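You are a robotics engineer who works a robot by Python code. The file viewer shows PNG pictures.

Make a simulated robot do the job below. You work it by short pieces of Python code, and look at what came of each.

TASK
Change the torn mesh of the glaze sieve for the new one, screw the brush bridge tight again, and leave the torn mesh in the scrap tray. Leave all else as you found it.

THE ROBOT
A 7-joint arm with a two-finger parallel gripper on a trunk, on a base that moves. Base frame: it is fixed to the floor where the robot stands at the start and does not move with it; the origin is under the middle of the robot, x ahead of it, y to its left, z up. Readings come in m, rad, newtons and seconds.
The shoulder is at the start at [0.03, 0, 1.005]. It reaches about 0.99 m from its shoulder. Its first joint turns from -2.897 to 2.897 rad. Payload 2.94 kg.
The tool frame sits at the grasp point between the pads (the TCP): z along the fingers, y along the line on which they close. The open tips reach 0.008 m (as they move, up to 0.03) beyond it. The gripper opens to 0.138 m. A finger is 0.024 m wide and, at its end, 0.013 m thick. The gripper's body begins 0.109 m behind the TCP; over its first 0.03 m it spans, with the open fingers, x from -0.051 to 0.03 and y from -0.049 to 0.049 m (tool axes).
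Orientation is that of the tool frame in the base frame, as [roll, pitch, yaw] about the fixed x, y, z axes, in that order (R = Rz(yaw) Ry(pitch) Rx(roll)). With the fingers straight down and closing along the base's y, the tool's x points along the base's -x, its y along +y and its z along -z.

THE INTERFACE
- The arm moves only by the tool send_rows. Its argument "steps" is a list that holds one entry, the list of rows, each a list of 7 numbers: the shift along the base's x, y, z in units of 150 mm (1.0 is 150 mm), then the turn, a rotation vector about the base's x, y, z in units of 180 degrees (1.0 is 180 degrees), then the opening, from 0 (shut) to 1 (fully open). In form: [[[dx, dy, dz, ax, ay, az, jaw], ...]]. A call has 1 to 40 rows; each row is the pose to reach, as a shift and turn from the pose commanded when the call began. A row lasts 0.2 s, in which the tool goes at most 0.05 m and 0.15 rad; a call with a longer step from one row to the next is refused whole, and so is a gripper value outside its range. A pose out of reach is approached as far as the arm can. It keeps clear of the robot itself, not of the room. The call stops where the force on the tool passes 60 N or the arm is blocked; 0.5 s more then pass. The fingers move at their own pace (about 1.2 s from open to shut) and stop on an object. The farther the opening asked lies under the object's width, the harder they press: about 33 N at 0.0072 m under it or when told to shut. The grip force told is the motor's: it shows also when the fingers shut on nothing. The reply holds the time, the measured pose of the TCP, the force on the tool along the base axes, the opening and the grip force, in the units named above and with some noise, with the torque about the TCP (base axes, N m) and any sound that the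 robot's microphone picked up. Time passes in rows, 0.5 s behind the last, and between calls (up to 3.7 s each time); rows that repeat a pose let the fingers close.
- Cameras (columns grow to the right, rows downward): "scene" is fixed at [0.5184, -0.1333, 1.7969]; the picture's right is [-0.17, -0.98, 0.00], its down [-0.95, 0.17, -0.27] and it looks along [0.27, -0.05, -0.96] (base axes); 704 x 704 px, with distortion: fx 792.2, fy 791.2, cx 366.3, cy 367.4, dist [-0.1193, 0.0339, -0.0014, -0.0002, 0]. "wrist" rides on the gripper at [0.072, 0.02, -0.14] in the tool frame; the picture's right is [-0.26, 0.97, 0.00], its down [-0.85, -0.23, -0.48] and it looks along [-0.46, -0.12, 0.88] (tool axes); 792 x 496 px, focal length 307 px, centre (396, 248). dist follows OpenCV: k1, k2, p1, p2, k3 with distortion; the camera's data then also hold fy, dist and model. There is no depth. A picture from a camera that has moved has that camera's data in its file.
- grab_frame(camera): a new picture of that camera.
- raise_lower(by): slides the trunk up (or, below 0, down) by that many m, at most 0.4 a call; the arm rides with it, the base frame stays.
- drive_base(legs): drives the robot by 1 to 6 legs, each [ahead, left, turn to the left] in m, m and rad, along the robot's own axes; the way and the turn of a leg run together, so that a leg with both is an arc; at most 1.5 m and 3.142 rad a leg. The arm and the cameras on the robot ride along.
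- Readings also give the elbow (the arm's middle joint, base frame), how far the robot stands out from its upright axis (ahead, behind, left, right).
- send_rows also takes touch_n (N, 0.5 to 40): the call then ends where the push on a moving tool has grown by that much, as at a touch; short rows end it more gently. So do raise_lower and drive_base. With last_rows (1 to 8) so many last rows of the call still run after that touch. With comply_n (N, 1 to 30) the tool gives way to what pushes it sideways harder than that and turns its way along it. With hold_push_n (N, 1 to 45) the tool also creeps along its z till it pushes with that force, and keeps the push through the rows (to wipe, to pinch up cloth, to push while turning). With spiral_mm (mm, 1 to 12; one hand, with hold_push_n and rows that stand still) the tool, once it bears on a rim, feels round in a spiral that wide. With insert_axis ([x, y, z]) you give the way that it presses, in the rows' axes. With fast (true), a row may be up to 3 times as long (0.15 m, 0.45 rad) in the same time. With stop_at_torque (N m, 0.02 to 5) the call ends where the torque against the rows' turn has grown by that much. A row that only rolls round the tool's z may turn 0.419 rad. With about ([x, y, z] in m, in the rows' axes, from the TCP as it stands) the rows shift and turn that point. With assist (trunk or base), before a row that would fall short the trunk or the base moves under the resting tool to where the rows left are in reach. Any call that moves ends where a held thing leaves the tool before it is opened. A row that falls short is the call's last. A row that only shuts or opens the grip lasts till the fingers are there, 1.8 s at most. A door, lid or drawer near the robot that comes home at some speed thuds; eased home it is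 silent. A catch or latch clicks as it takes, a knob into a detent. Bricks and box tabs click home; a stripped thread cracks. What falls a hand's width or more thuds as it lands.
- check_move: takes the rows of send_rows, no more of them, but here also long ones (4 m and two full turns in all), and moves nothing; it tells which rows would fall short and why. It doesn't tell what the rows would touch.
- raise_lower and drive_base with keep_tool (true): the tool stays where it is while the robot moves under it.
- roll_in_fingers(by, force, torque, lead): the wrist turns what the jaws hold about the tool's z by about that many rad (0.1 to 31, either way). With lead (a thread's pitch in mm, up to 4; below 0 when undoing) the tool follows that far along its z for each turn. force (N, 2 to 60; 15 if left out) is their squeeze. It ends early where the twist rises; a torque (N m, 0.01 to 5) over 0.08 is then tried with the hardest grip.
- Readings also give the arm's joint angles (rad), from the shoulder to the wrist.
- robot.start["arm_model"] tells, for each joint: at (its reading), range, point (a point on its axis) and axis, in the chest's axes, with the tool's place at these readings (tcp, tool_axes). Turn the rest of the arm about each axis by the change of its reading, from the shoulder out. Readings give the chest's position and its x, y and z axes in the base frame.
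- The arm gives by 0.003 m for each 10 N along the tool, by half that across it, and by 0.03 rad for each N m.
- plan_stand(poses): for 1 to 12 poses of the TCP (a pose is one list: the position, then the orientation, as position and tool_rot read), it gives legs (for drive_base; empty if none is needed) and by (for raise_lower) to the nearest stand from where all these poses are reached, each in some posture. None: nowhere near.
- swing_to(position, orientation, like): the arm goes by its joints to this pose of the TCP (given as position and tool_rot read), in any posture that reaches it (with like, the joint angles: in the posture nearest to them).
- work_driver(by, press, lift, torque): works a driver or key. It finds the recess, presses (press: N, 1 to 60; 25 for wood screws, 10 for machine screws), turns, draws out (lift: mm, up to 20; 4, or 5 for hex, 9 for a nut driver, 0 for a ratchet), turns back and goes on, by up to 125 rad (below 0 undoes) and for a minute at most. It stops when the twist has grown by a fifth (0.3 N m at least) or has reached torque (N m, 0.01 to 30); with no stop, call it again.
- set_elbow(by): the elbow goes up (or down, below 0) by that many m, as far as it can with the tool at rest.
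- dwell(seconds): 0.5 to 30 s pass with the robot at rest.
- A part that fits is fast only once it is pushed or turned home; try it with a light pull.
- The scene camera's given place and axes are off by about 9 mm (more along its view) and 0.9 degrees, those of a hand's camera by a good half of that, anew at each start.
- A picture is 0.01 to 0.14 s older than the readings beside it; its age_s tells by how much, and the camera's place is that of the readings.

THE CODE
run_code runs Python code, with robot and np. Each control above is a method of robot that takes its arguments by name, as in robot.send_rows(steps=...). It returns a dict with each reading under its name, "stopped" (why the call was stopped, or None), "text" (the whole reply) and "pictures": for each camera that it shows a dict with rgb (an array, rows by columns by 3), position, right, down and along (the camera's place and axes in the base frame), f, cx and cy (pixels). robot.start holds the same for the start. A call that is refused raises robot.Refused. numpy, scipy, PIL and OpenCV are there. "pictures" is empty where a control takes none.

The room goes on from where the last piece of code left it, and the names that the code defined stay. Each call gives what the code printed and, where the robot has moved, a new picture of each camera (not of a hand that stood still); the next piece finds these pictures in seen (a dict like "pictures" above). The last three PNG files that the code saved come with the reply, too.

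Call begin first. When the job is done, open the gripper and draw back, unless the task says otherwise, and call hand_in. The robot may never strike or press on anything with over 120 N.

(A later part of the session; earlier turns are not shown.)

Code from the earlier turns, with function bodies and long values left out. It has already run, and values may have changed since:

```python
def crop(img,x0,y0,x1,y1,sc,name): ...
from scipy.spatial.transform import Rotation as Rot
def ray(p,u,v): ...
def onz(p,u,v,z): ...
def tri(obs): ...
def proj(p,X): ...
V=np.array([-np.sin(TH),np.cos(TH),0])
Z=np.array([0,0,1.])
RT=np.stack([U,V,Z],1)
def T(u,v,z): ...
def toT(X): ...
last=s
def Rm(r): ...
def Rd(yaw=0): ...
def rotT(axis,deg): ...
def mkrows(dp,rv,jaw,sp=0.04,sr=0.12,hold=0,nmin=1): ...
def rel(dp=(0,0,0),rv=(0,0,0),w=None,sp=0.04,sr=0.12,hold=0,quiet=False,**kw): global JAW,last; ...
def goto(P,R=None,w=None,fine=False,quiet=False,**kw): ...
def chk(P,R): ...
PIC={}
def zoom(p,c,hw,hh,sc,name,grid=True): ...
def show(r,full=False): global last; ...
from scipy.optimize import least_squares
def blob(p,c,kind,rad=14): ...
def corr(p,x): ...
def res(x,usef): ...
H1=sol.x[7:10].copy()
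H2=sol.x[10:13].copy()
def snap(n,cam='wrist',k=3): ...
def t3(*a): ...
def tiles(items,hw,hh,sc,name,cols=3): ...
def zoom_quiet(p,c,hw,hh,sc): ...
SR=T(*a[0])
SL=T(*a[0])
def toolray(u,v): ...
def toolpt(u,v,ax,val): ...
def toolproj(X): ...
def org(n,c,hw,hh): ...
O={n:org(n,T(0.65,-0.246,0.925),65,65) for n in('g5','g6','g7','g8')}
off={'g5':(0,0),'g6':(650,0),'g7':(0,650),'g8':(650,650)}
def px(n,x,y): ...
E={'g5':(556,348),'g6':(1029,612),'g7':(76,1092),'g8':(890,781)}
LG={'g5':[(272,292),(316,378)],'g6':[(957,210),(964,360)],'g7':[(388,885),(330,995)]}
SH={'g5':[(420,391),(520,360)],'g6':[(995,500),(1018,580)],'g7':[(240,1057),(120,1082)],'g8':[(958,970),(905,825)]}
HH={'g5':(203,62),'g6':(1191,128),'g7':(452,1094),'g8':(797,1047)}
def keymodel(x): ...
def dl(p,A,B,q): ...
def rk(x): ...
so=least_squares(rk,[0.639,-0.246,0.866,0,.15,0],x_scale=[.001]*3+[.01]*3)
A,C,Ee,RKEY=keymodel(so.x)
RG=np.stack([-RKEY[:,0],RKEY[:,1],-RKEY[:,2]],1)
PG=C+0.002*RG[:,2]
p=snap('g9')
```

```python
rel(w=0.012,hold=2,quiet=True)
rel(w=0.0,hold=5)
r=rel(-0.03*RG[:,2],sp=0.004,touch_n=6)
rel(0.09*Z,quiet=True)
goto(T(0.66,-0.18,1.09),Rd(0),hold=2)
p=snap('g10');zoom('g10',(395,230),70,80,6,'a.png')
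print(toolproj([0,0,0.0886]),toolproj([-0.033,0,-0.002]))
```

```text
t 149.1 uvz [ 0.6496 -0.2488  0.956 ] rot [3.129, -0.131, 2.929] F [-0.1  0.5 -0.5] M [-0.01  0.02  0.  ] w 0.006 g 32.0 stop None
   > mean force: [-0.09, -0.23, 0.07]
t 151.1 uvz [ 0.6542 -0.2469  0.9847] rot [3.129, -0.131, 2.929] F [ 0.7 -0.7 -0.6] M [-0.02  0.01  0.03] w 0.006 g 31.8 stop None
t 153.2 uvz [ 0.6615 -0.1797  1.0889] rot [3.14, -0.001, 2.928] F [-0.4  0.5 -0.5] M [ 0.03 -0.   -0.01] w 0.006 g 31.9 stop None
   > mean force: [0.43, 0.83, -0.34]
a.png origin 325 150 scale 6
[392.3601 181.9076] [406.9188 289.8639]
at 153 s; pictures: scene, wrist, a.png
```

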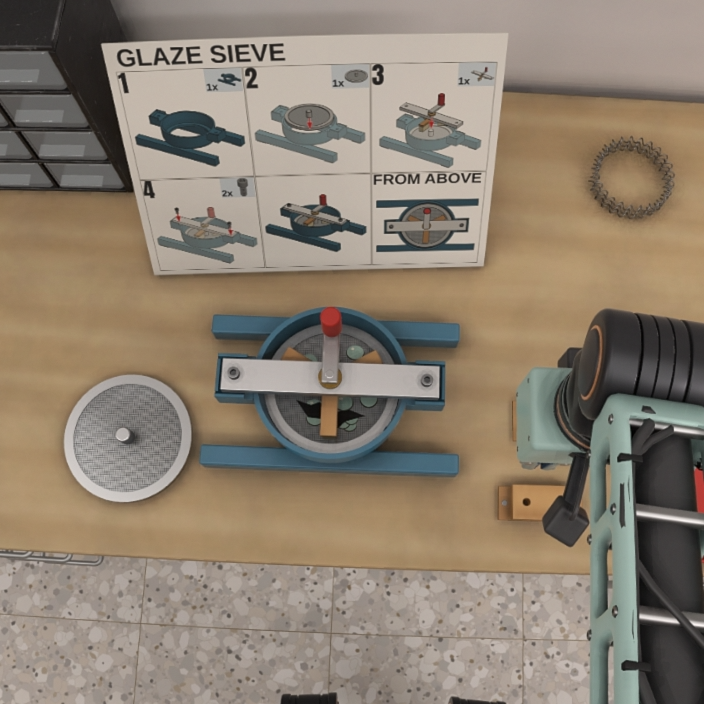

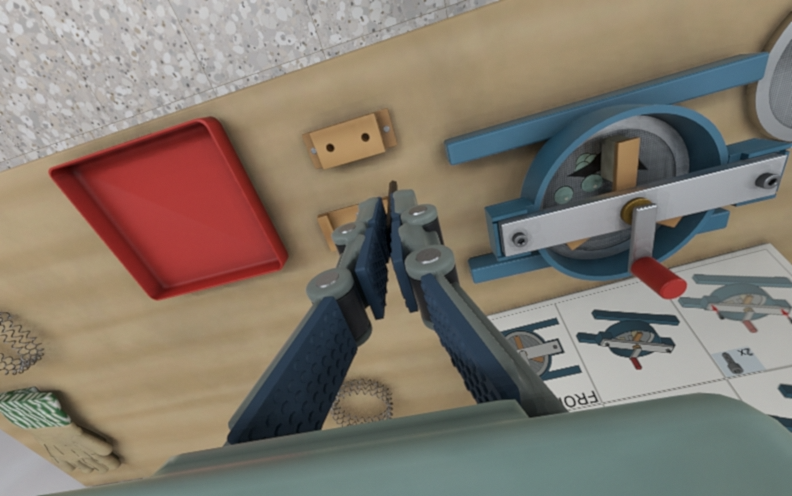

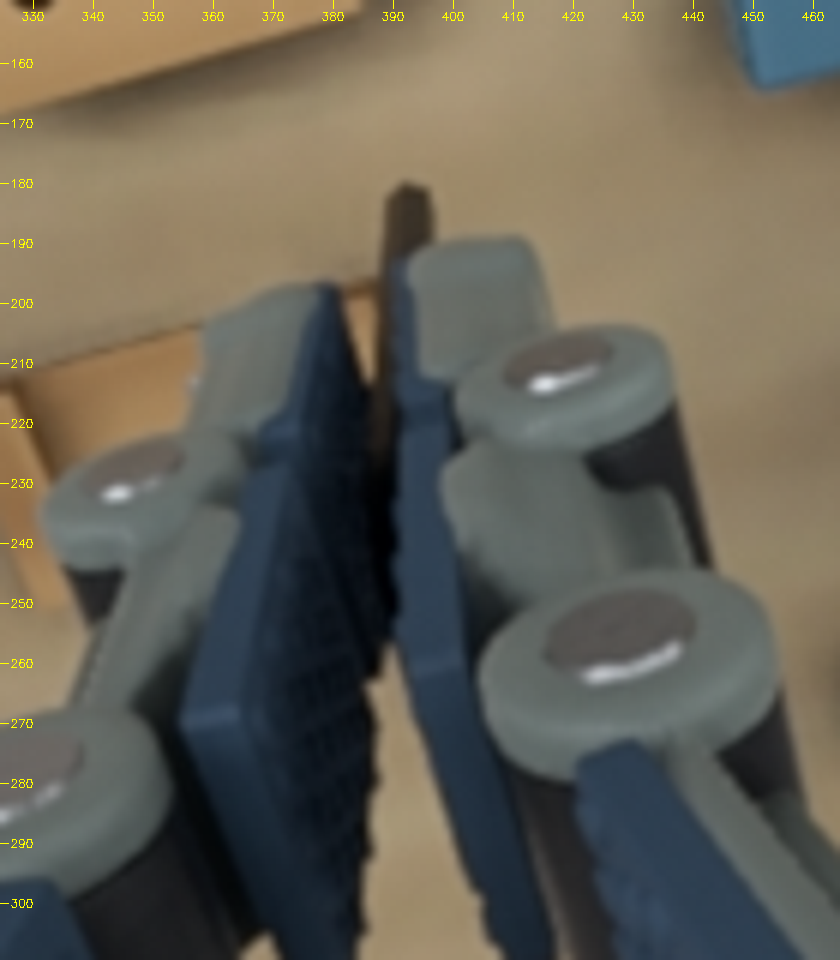

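```python
KT=toolpt(392.6,184,2,0.0886);print(KT)
def hover_tip(X,tip,R,h,**kw):
    return goto(X+h*Z-R@tip,R,fine=True,**kw)
goto(SR+0.04*Z-Rd(0)@KT,Rd(0),quiet=True)
hover_tip(SR,KT,Rd(0),0.015)
p=snap('r0');zoom('r0',(393,180),30,30,12,'a.png')
print(proj(p,SR),toT(p['tcp']))
```

```text
[-0.0016 -0.0003  0.0886]
t 155.7 uvz [ 0.7566 -0.0825  1.0679] rot [3.141, -0.002, 2.926] F [ 0.5 -0.7 -0.2] M [ 0.   -0.01 -0.01] w 0.006 g 31.7 stop None
a.png origin 363 150 scale 12
[392.2244 180.4714] [ 0.7562 -0.0816  1.0667]
at 156 s; pictures: scene, wrist, a.png
```

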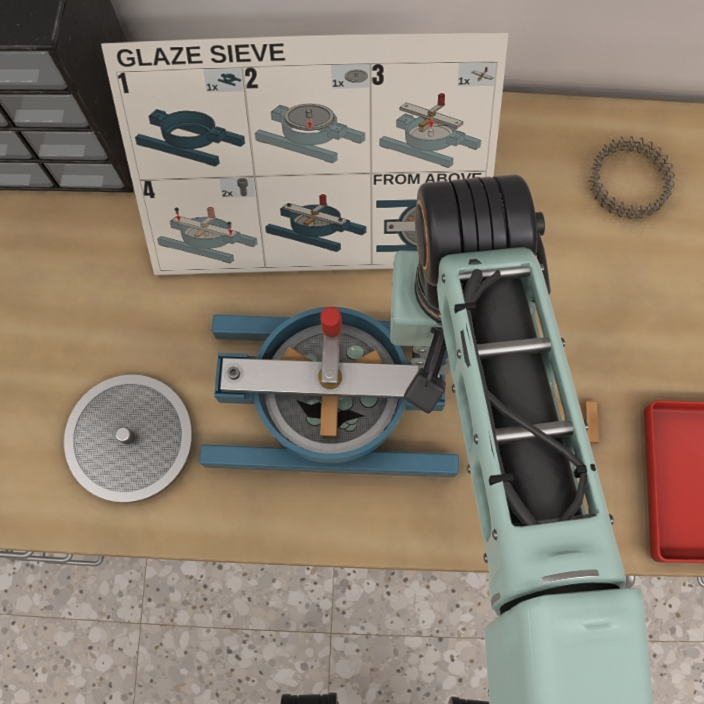

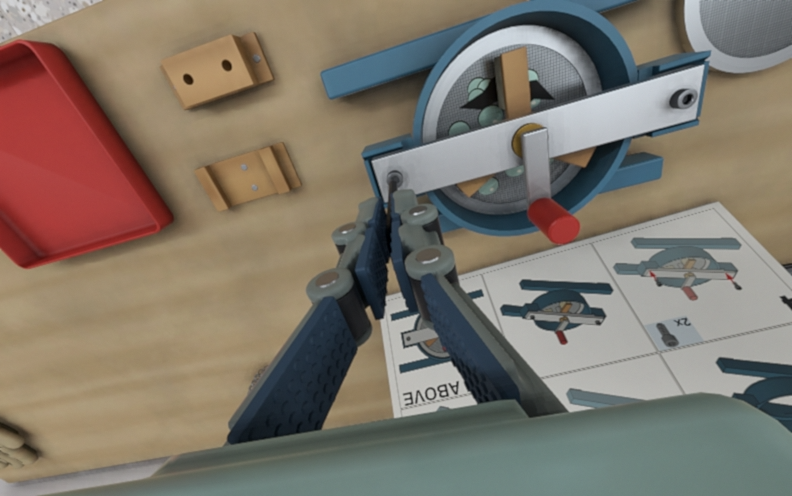

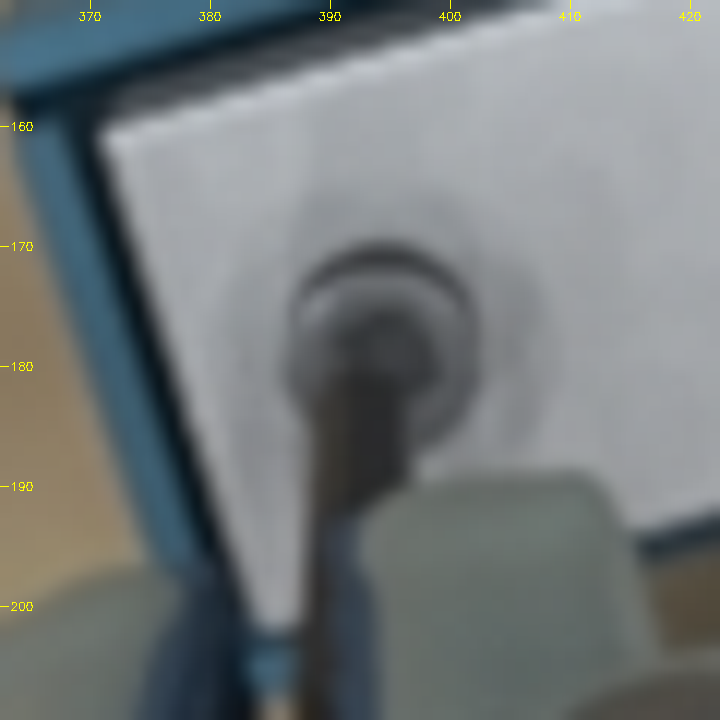

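```python
q=toolpt(394.5,180,2,0.1036);d=q-KT;d[2]=0;print(d)
rel(Rm(last)@d-0.009*Z,hold=2)
r=robot.work_driver(by=-2.0,press=10,lift=5,torque=3);show(r)
p=snap('r1');zoom('r1',(393,180),30,30,12,'a.png')
```

```text
[-0.0016  0.0009  0.    ]
t 156.4 uvz [ 0.7597 -0.0816  1.058 ] rot [3.141, -0.001, 2.926] F [-0.3 -0.5 -0.7] M [ 0.   -0.01 -0.01] w 0.006 g 32.2 stop None
   > mean force: [0.12, 0.08, -0.64]
t 176.0 uvz [ 0.7554 -0.0795  1.0508] rot [-3.107, -0.044, -1.38] F [-0.9  0.1  0.3] M [ 0.03  0.02 -0.04] w 0.006 g 32.2 stop None
   > turned: -1.972
a.png origin 363 150 scale 12
at 176 s; pictures: scene, wrist, a.png
```

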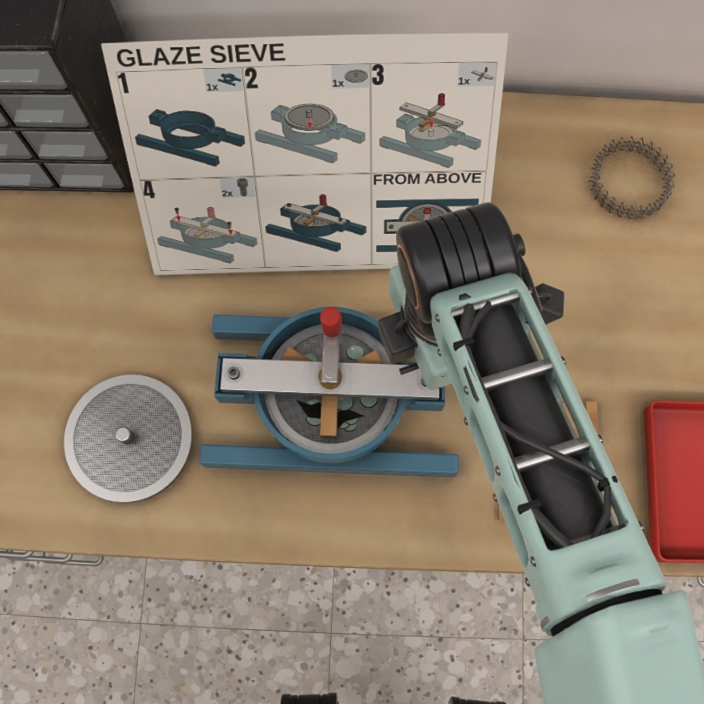

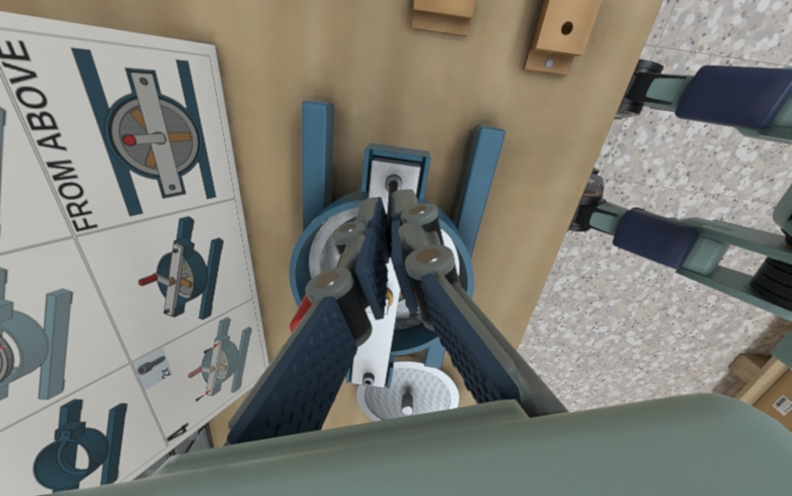

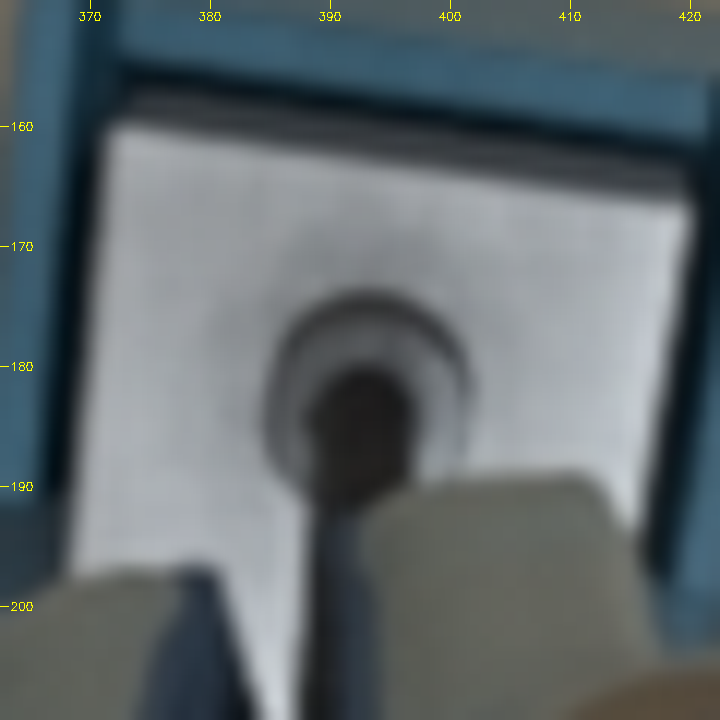

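```python
def upright(tip,dz=0):
    R=Rm(last);z=R[:,2];ax=np.cross(z,-Z);ang=np.arcsin(np.linalg.norm(ax))
    rv=ax/np.linalg.norm(ax)*ang
    return rel(dz*Z,rv,hold=2,about=[float(a) for a in R@tip])
print('tip',toT(np.array(last['position'])+Rm(last)@KT))
upright(KT)
print('tip',toT(np.array(last['position'])+Rm(last)@KT))
rel(0.008*Z,sp=0.002,hold=2)
r=robot.work_driver(by=-6.3,press=10,lift=5,torque=3);show(r)
print('tip',toT(np.array(last['position'])+Rm(last)@KT))
p=snap('r2');zoom('r2',(393,180),30,30,12,'a.png')
```

```text
tip [ 0.7593 -0.0803  0.9623]
t 176.7 uvz [ 0.7603 -0.0834  1.0488] rot [3.14, 0.003, -1.379] F [-0.1  0.5 -0.6] M [ 0.03 -0.   -0.03] w 0.006 g 32.0 stop None
   > mean force: [-0.11, -0.04, -0.14]
tip [ 0.7597 -0.0816  0.9602]
t 178.0 uvz [ 0.7596 -0.0833  1.0578] rot [3.14, 0.001, -1.379] F [-0.6 -0.   0.2] M [ 0.   -0.01 -0.01] w 0.006 g 31.9 stop None
   > mean force: [0.08, 0.19, -0.21]
t 227.1 uvz [ 0.7597 -0.0821  1.0572] rot [3.138, -0.011, -0.434] F [-0.4  0.1  0.2] M [ 0.01  0.01 -0.01] w 0.006 g 32.0 stop None
   > turned: -2.461
tip [ 0.7591 -0.082   0.9686]
a.png origin 363 150 scale 12
at 227 s; pictures: scene, wrist, a.png
```

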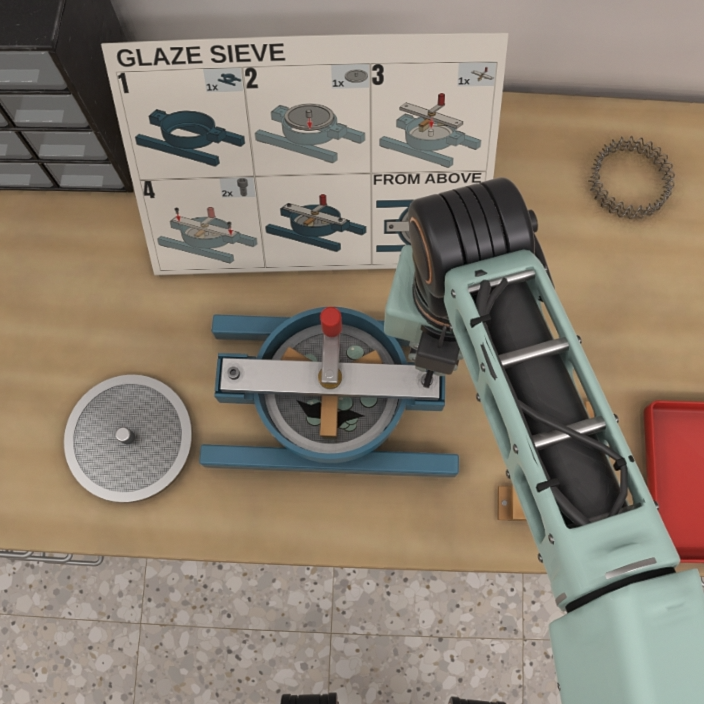

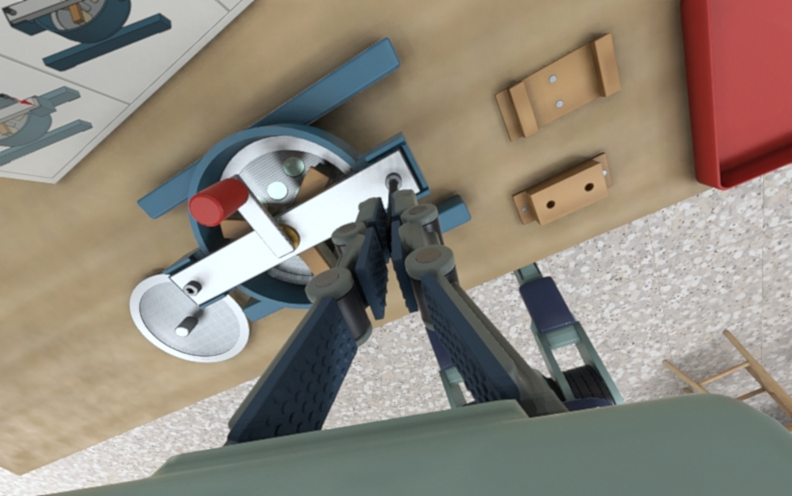

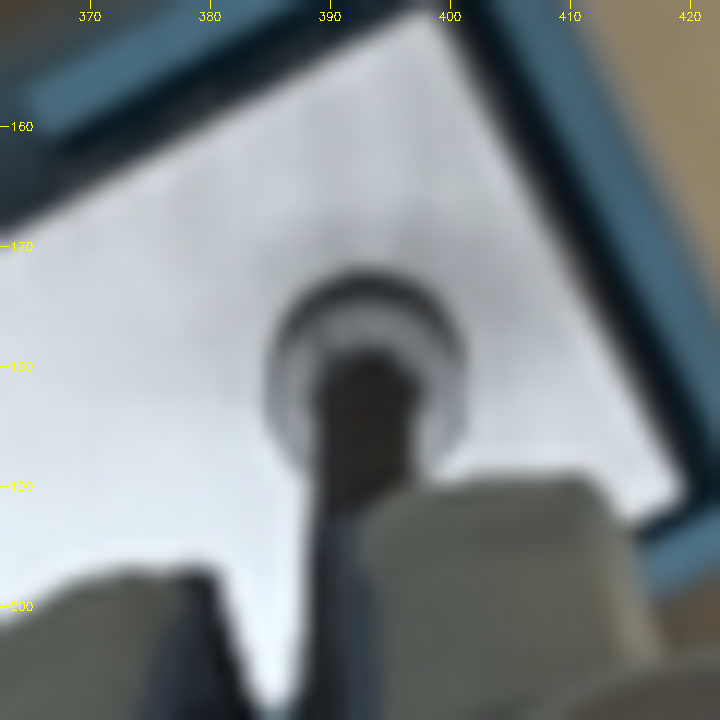

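```python
def tipnow(): return toT(np.array(last['position'])+Rm(last)@KT)
def turn(ang,tip=None,sr=0.05,**kw):
    tip=KT if tip is None else tip
    return rel((0,0,0),ang*Z,sr=sr,about=[float(a) for a in Rm(last)@tip],**kw)
r=rel(-0.011*Z,sp=0.001,touch_n=4);print(tipnow(),last['joint angles'])
r=rel(hold=3);print(tipnow())
```

```text
t 229.6 uvz [ 0.7592 -0.0817  1.0506] rot [3.139, -0.015, -0.435] F [0.2 0.1 0.5] M [-0.01 -0.03  0.02] w 0.006 g 32.1 stop stopped in row 10: the force on the tool changed by as much as was asked; the commanded pose now lies on the row's line, as far along as the tool got
   > stopped in row 10: the force on the tool changed by as much as was asked; the commanded pose now lies on the row's line, as far along as the tool got
[ 0.7589 -0.0816  0.962 ] [0.52, 0.663, 0.843, 1.349, -0.499, 1.332, -2.592]
t 230.4 uvz [ 0.7592 -0.0817  1.0506] rot [3.139, -0.015, -0.435] F [-0.8 -0.9 -0.9] M [-0.02  0.01  0.01] w 0.006 g 31.6 stop None
   > mean force: [0.33, 0.07, 0.11]
[ 0.7589 -0.0816  0.962 ]
at 230 s; pictures: scene, wrist
```

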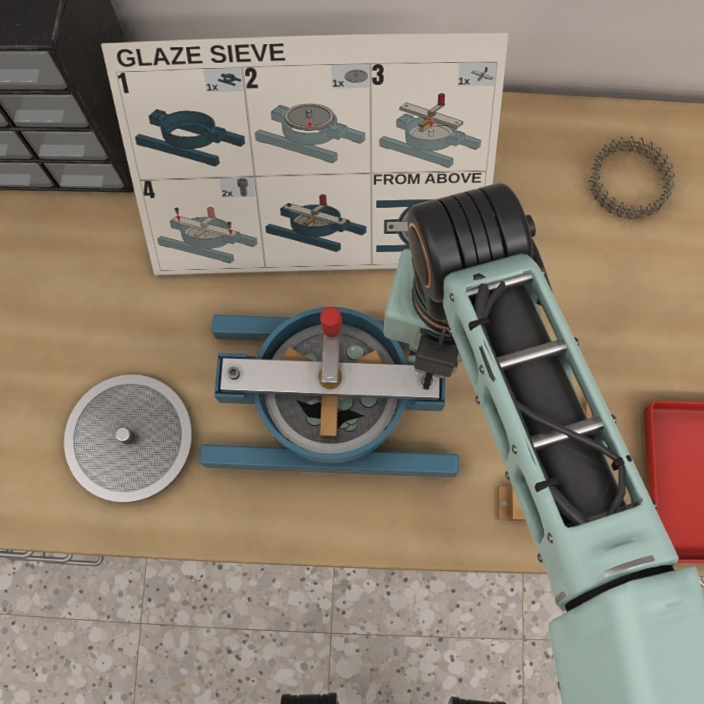

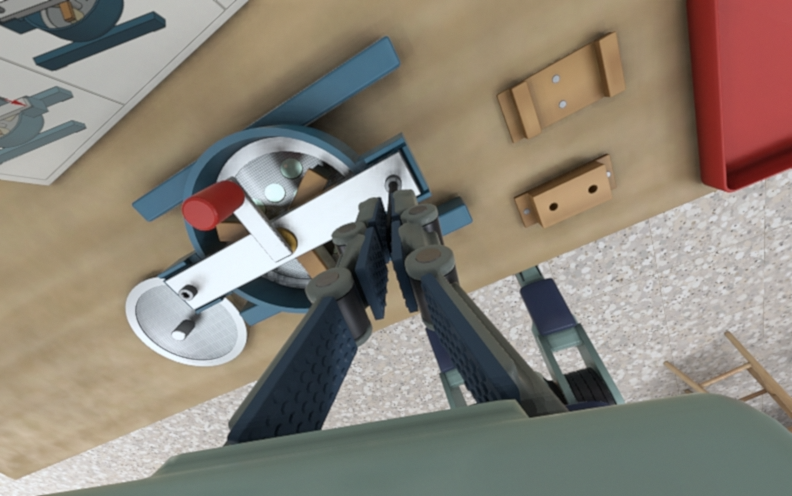

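```python
r=turn(-1.1,hold_push_n=6,hold=2);print(tipnow())
r=turn(1.1,hold_push_n=6,hold=2);print(tipnow())
p=snap('r3');zoom('r3',(393,180),30,30,12,'a.png')
```

```text
t 235.4 uvz [ 0.7601 -0.0831  1.0501] rot [3.137, -0.007, -1.531] F [-0.6  0.8  4.9] M [0.02 0.02 0.  ] w 0.006 g 32.2 stop None
   > mean force: [-0.47, 0.09, 5.3]
[ 0.7597 -0.0822  0.9615]
t 240.4 uvz [ 0.7603 -0.0818  1.0505] rot [3.141, -0.013, -0.439] F [-0.3 -0.3  6.1] M [-0.01  0.03  0.03] w 0.006 g 32.0 stop None
   > mean force: [-0.47, -0.14, 5.86]
[ 0.76   -0.0815  0.9619]
a.png origin 363 150 scale 12
at 240 s; pictures: scene, wrist, a.png
```

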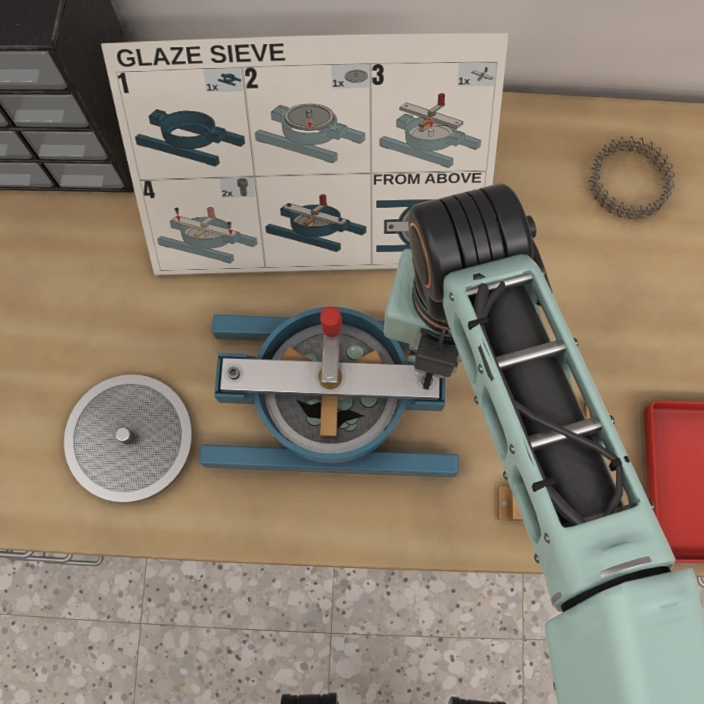

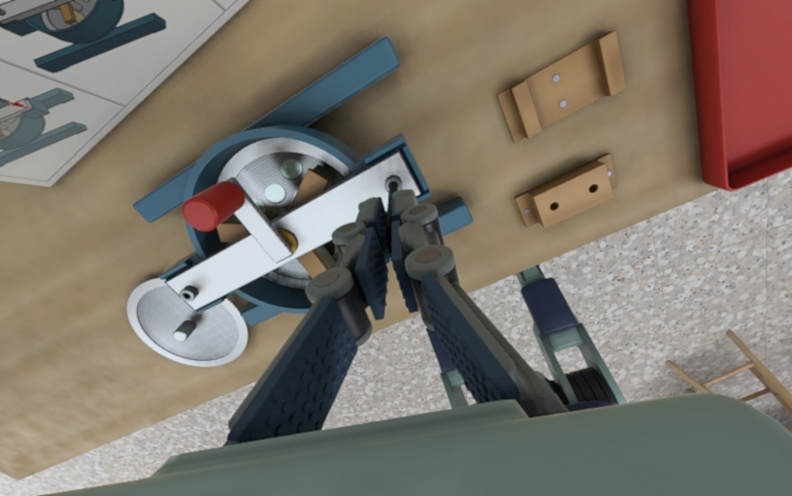

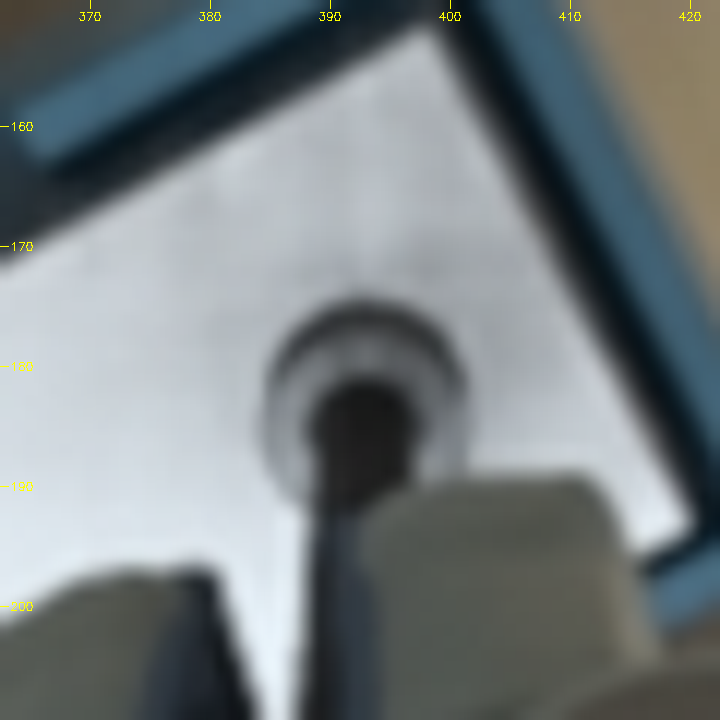

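```python
rel(0.012*Z,sp=0.003,quiet=True)
rel(0.06*Z,quiet=True)
goto(T(0.74,-0.06,1.13),Rd(85),quiet=True)
goto(T(0.74,0.02,1.13),Rd(0),quiet=True)
goto(SL+0.06*Z-Rd(0)@KT,Rd(0),quiet=True)
hover_tip(SL,KT,Rd(0),0.015);print(last['joint angles'])
p=snap('l0');zoom('l0',(393,180),30,30,12,'a.png')
print(proj(p,SL),toT(p['tcp']))
```

```text
t 250.6 uvz [0.7568 0.1329 1.066 ] rot [-3.14, 0.0, 2.931] F [-0.4 -0.2 -0.2] M [-0.02 -0.    0.03] w 0.006 g 32.3 stop None
[-0.19, 0.665, 0.314, 1.112, -0.197, 1.393, 0.478]
a.png origin 363 150 scale 12
[393.0038 181.2634] [0.755  0.1309 1.0656]
at 251 s; pictures: scene, wrist, a.png
```

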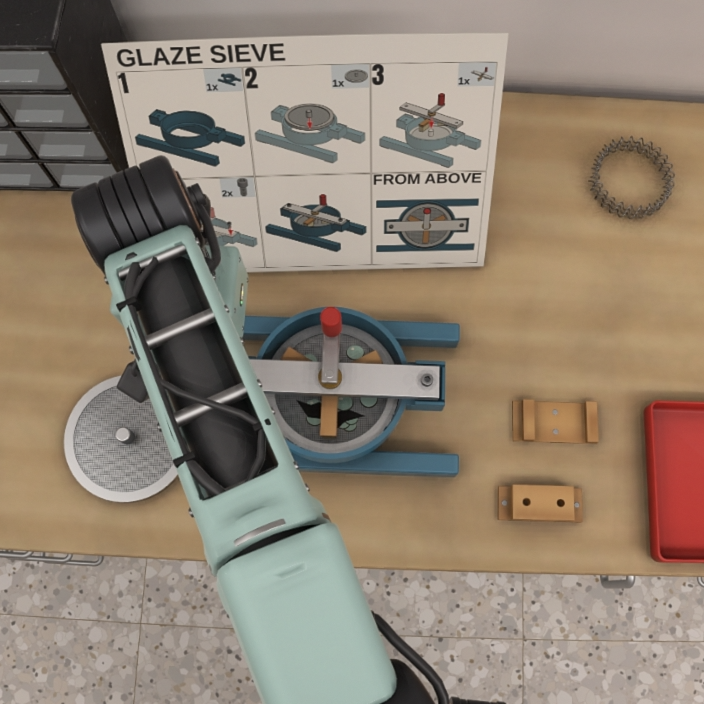

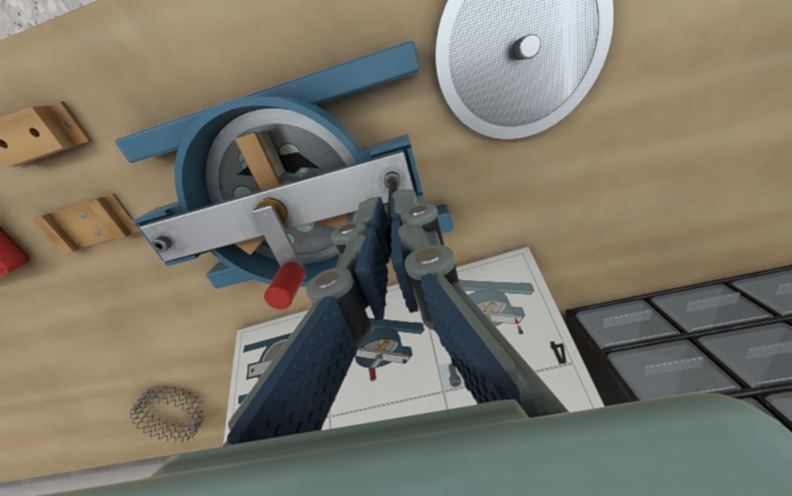

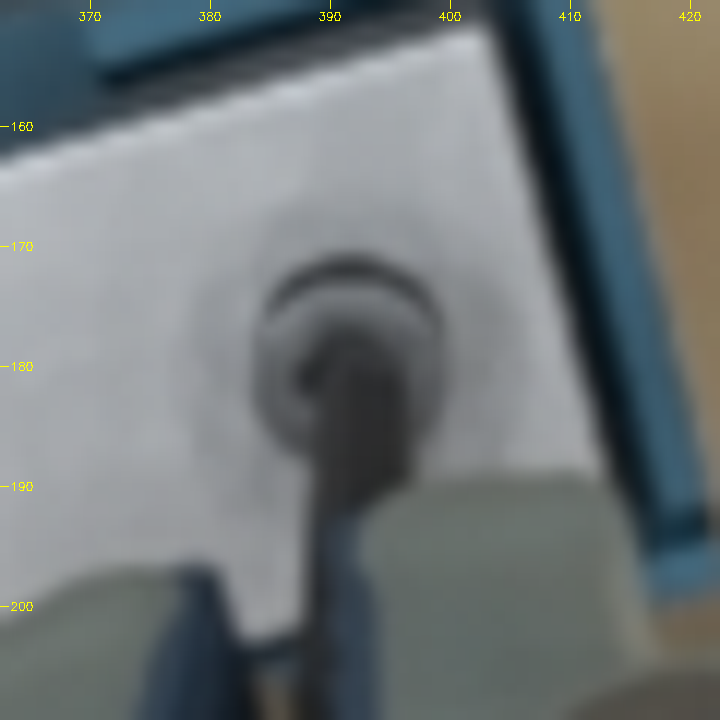

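```python
print(toolpt(392.9,184.7,2,0.0855))
q=toolpt(391.5,180.6,2,0.1036);d=q-KT;d[2]=0;print(d)
rel(Rm(last)@d-0.009*Z,hold=2)
r=robot.work_driver(by=-1.5,press=10,lift=5,torque=0.25);show(r);print(tipnow())
p=snap('l1');zoom('l1',(393,180),30,30,12,'a.png')
```

```text
[-0.0013  0.0001  0.0855]
[-0.0014 -0.0015  0.    ]
t 251.2 uvz [0.7581 0.1302 1.056 ] rot [-3.14, 0.0, 2.931] F [-0.4  0.2 -0.4] M [ 0.03  0.03 -0.01] w 0.006 g 32.3 stop None
   > mean force: [0.56, 0.28, -0.03]
t 269.8 uvz [0.7564 0.131  1.05  ] rot [-3.11, -0.028, -1.855] F [-0.3 -0.3 -0.7] M [0.01 0.   0.  ] w 0.006 g 31.9 stop None
   > turned: -1.466
[0.7593 0.1298 0.9614]
a.png origin 363 150 scale 12
at 270 s; pictures: scene, wrist, a.png
```

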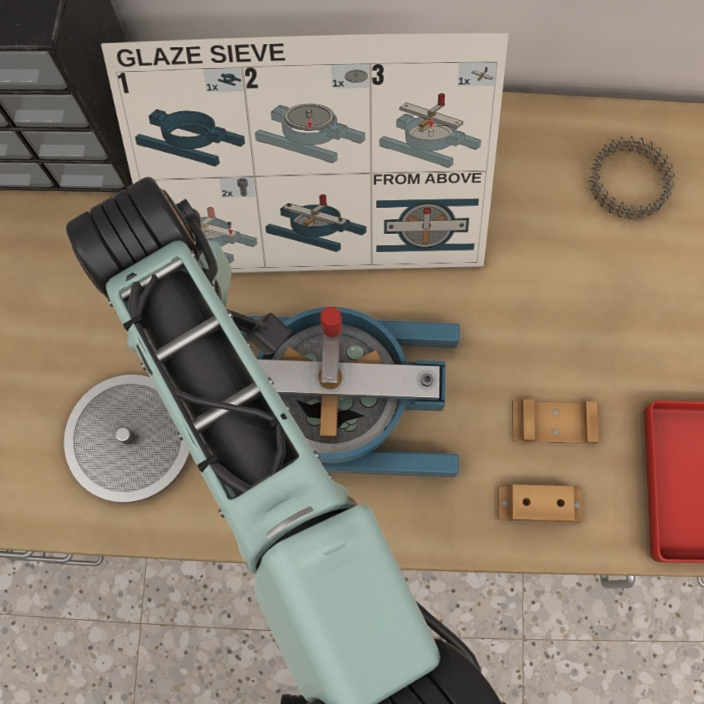

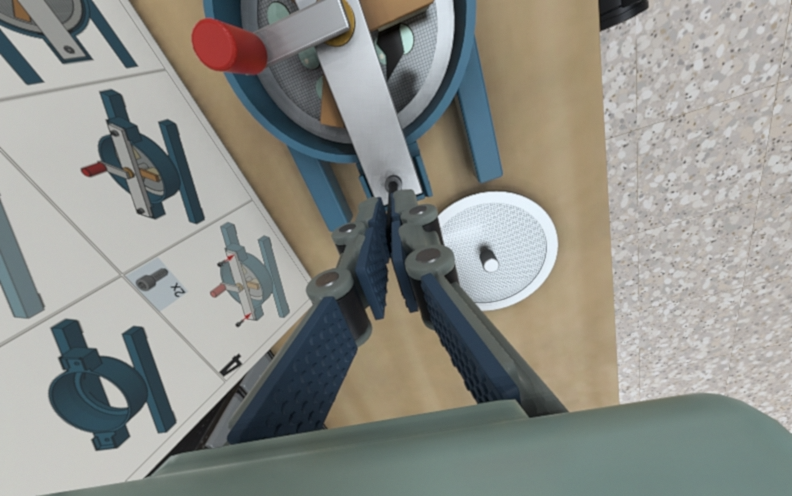

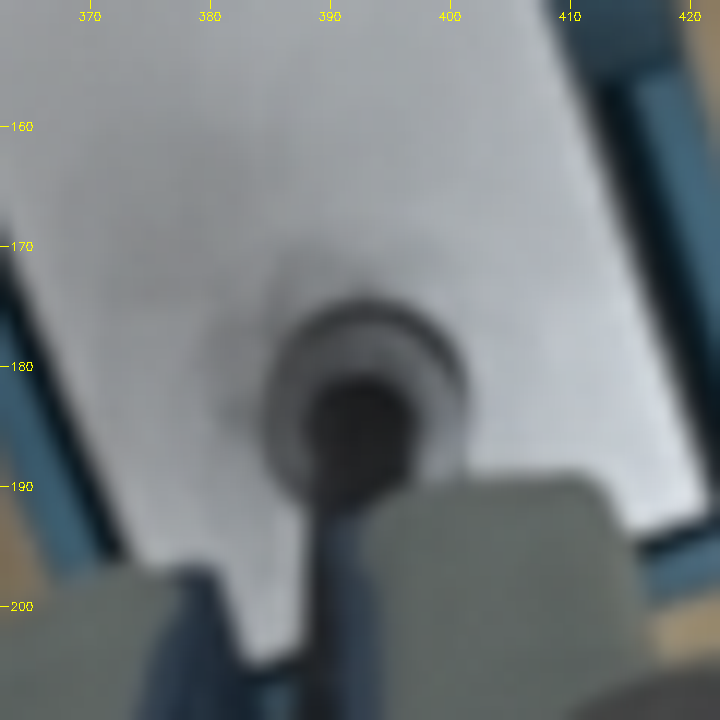

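```python
def yawT(): 
    x=toT(-Rm(last)[:,0]);return np.arctan2(x[1],x[0])
def meas():
    global last
    r=robot.dwell(seconds=0.5);last=r;return r
upright(KT);print(tipnow())
rel(hold=4,hold_push_n=6);print(tipnow())
for i in range(16):
    r=turn(-0.1,hold=2,quiet=True)
    print(round(yawT(),3),'Mz',r['ft_torque'][2],'F',toT(r['force']).round(1),'w',r['width'],r['grip_force'],tipnow())
    if abs(r['ft_torque'][2])>0.45 or r['stopped']: break
```

```text
t 270.6 uvz [0.7589 0.13   1.0502] rot [-3.137, -0.004, -1.863] F [-0.3 -0.8  0. ] M [-0.07  0.03 -0.04] w 0.006 g 31.7 stop None
   > mean force: [0.46, -0.6, 0.01]
[0.7597 0.1312 0.9616]
t 271.8 uvz [0.7589 0.1298 1.05  ] rot [-3.134, -0.001, -1.861] F [ 0.2 -0.6  4.6] M [-0.02  0.02  0.01] w 0.006 g 31.7 stop None
   > mean force: [-0.06, -0.75, 4.86]
[0.7599 0.1312 0.9614]
1.392 Mz 0.0 F [-0.4 -0.9  5.6] w 0.006 32.2 [0.7598 0.1311 0.9614]
1.295 Mz -0.03 F [-0.3  0.5  5.7] w 0.006 31.9 [0.7604 0.1294 0.9615]
1.197 Mz -0.04 F [ 0.3 -2.1  4.7] w 0.006 31.9 [0.7584 0.131  0.9597]
1.091 Mz 0.02 F [ 0.2 -0.5  5.7] w 0.006 32.0 [0.7583 0.1308 0.9596]
0.994 Mz 0.0 F [ 0.  -1.1  5.2] w 0.006 31.9 [0.7607 0.1299 0.9618]
0.897 Mz 0.01 F [-0.  -0.7  4.9] w 0.006 32.6 [0.7602 0.1296 0.9605]
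0.79 Mz 0.03 F [ 1.4 -0.3  6.2] w 0.006 31.8 [0.7603 0.1297 0.9605]
0.692 Mz 0.0 F [ 0.5 -0.6  3.8] w 0.006 32.5 [0.7617 0.1309 0.9603]
0.595 Mz -0.02 F [-0.3 -0.7  4.3] w 0.006 32.0 [0.7605 0.1295 0.9613]
0.488 Mz 0.05 F [ 1.2 -0.2  3.9] w 0.006 32.0 [0.7604 0.1294 0.9612]
0.395 Mz 0.02 F [ 0.9 -2.6  3.5] w 0.006 32.3 [0.7605 0.1292 0.9612]
0.293 Mz 0.08 F [-0.3 -1.4  4.5] w 0.006 32.7 [0.7603 0.1292 0.9612]
0.194 Mz 0.11 F [-0.4 -1.3  5.5] w 0.006 32.0 [0.7604 0.129  0.9612]
0.099 Mz 0.1 F [-0.3 -3.   4.9] w 0.006 31.8 [0.7601 0.1291 0.9612]
-0.002 Mz 0.18 F [-0.7 -1.6  5.1] w 0.006 32.2 [0.7602 0.1288 0.9612]
-0.102 Mz 0.18 F [-1.3 -2.4  4.7] w 0.006 31.7 [0.76   0.1289 0.9612]
at 286 s; pictures: scene, wrist
```

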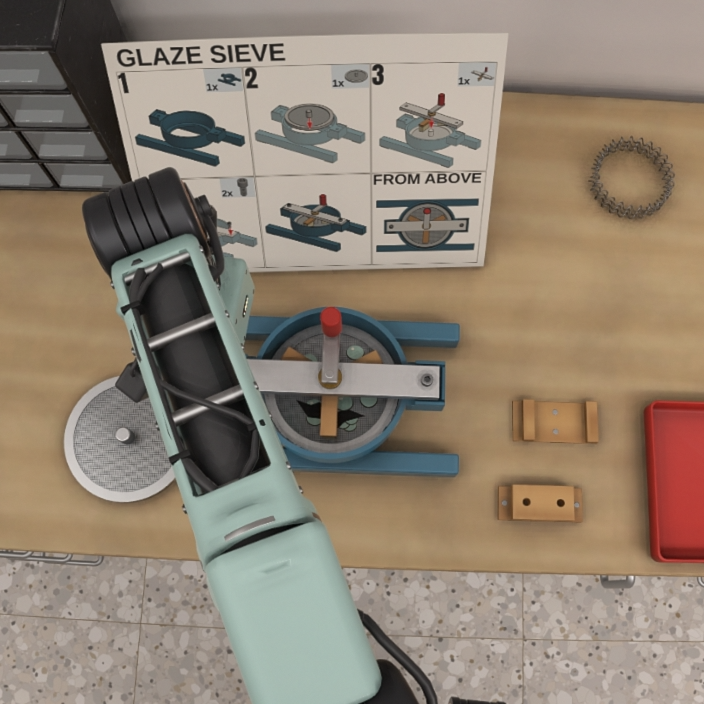

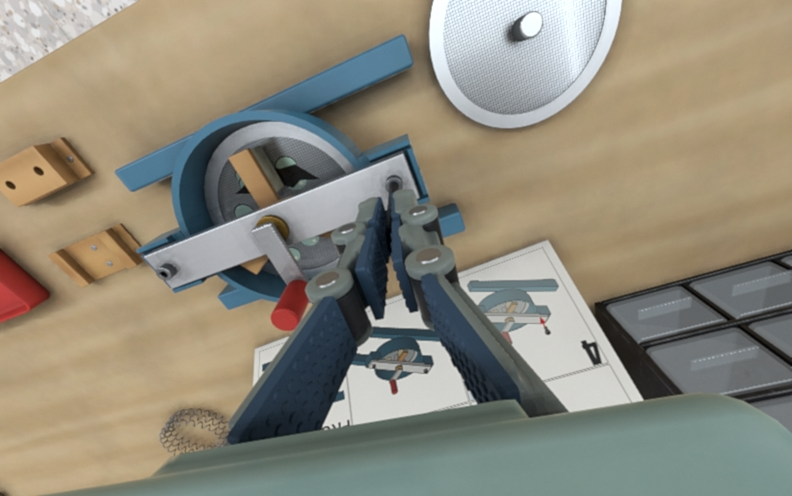

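```python
for i in range(6):
    r=turn(0.1,hold=2,quiet=True)
    print(round(yawT(),3),'Mz',r['ft_torque'][2],'F',toT(r['force']).round(1))
r=turn(2.3,hold_push_n=5,hold=2,sr=0.08);print(yawT(),tipnow())
rel(0.012*Z,sp=0.003,touch_n=8)
rel(0.06*Z,quiet=True)
goto(T(0.72,0.05,1.13),Rd(80),quiet=True)
goto(T(0.66,-0.2,1.10),Rd(0),quiet=True)
goto(H2+0.04*Z-Rd(0)@KT,Rd(0),quiet=True)
hover_tip(H2,KT,Rd(0),0.012)
p=snap('h0');zoom('h0',(393,180),30,30,12,'a.png')
```

```text
-0.013 Mz 0.0 F [-0.1 -0.7  5.3]
0.091 Mz -0.06 F [-0.3 -2.5  5.3]
0.184 Mz -0.13 F [-1.  -1.5  4.2]
0.289 Mz -0.14 F [ 0.8 -1.5  4.4]
0.39 Mz -0.08 F [-0.  -1.2  5. ]
0.487 Mz -0.09 F [-1.2 -0.9  5.3]
t 298.0 uvz [0.7612 0.1299 1.0493] rot [3.14, -0.002, -0.561] F [ 0.1 -0.7  5.1] M [-0.08 -0.02  0.02] w 0.006 g 31.9 stop None
   > mean force: [-0.24, -1.45, 5.35]
2.7917774930811072 [0.7599 0.1305 0.9607]
t 299.2 uvz [0.7601 0.1305 1.0589] rot [-3.14, 0.001, -0.561] F [0.1 0.1 0. ] M [-0.02  0.01  0.04] w 0.006 g 31.9 stop None
t 308.4 uvz [ 0.6386 -0.2452  0.9815] rot [3.135, 0.005, 2.926] F [-0.5  0.9  0.9] M [-0.02  0.03 -0.03] w 0.006 g 31.8 stop None
a.png origin 363 150 scale 12
at 308 s; pictures: scene, wrist, a.png
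```

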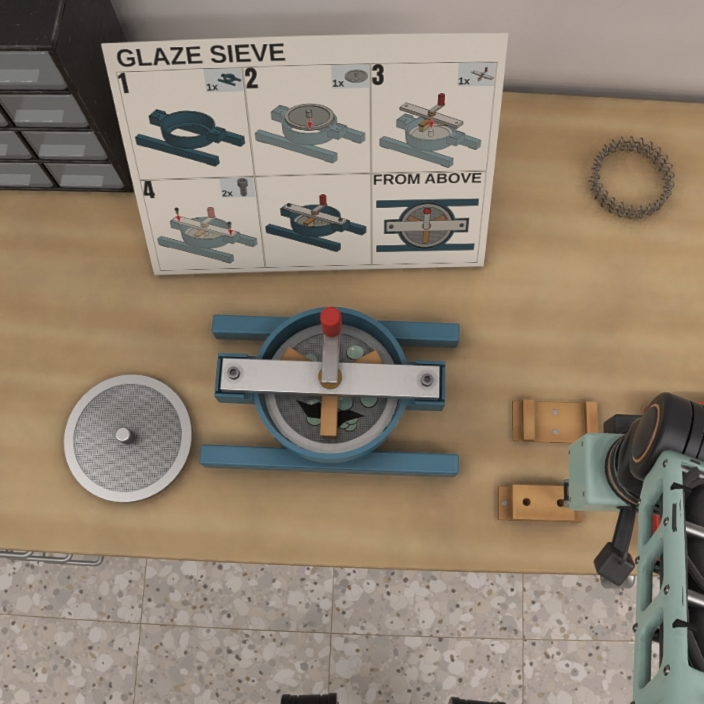

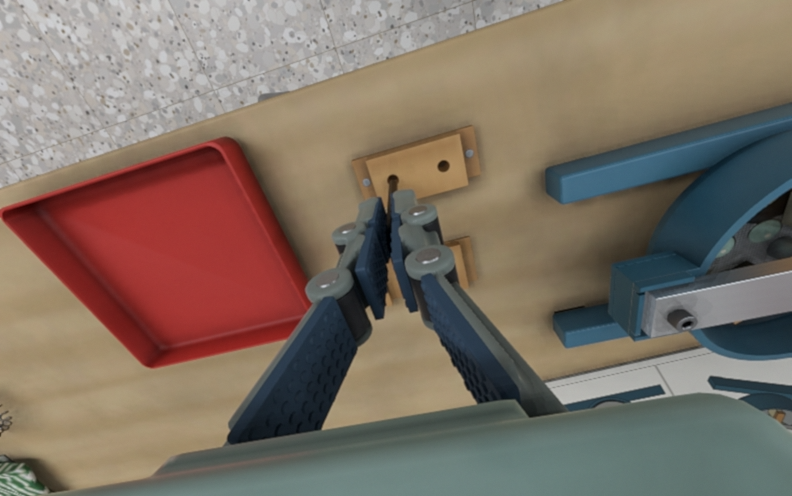

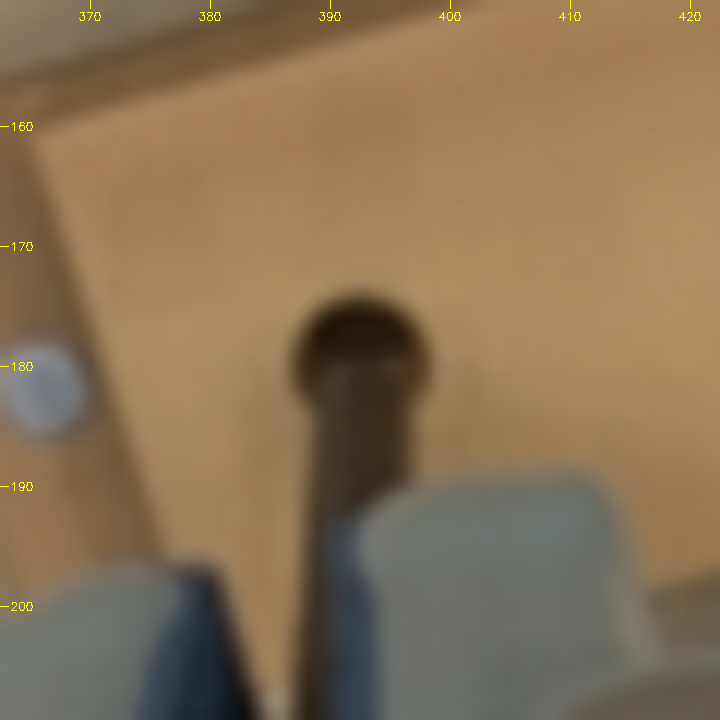

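```python
r=rel(-0.033*Z,sp=0.002,touch_n=3);print(tipnow())
assert tipnow()[2]<0.871
rel(w=0.012,hold=2,quiet=True)
rel(w=0.022,hold=2,quiet=True)
rel(w=0.04,hold=2,quiet=True)
rel(0.055*Z,sp=0.015,quiet=True)
def keyviews():
    goto(T(0.645,-0.246,1.01),Rd(0),w=0.09,hold=3,quiet=True);snap('g6')
    goto(T(0.645,-0.235,1.02),Rd(-90),hold=3,quiet=True);snap('g5')
    tiles([(n,T(0.65,-0.246,0.925)) for n in('g5','g6')],65,65,5,'a.png',2)
keyviews()
```

```text
t 312.0 uvz [ 0.6374 -0.2462  0.9551] rot [3.134, 0.004, 2.928] F [0.3 0.4 1.1] M [-0.02 -0.    0.04] w 0.006 g 32.0 stop stopped in row 16: the force on the tool changed by as much as was asked; the commanded pose now lies on the row's line, as far along as the tool got
   > stopped in row 16: the force on the tool changed by as much as was asked; the commanded pose now lies on the row's line, as far along as the tool got
[ 0.6393 -0.2458  0.8665]
at 321 s; pictures: scene, wrist, _z.png, a.png
```

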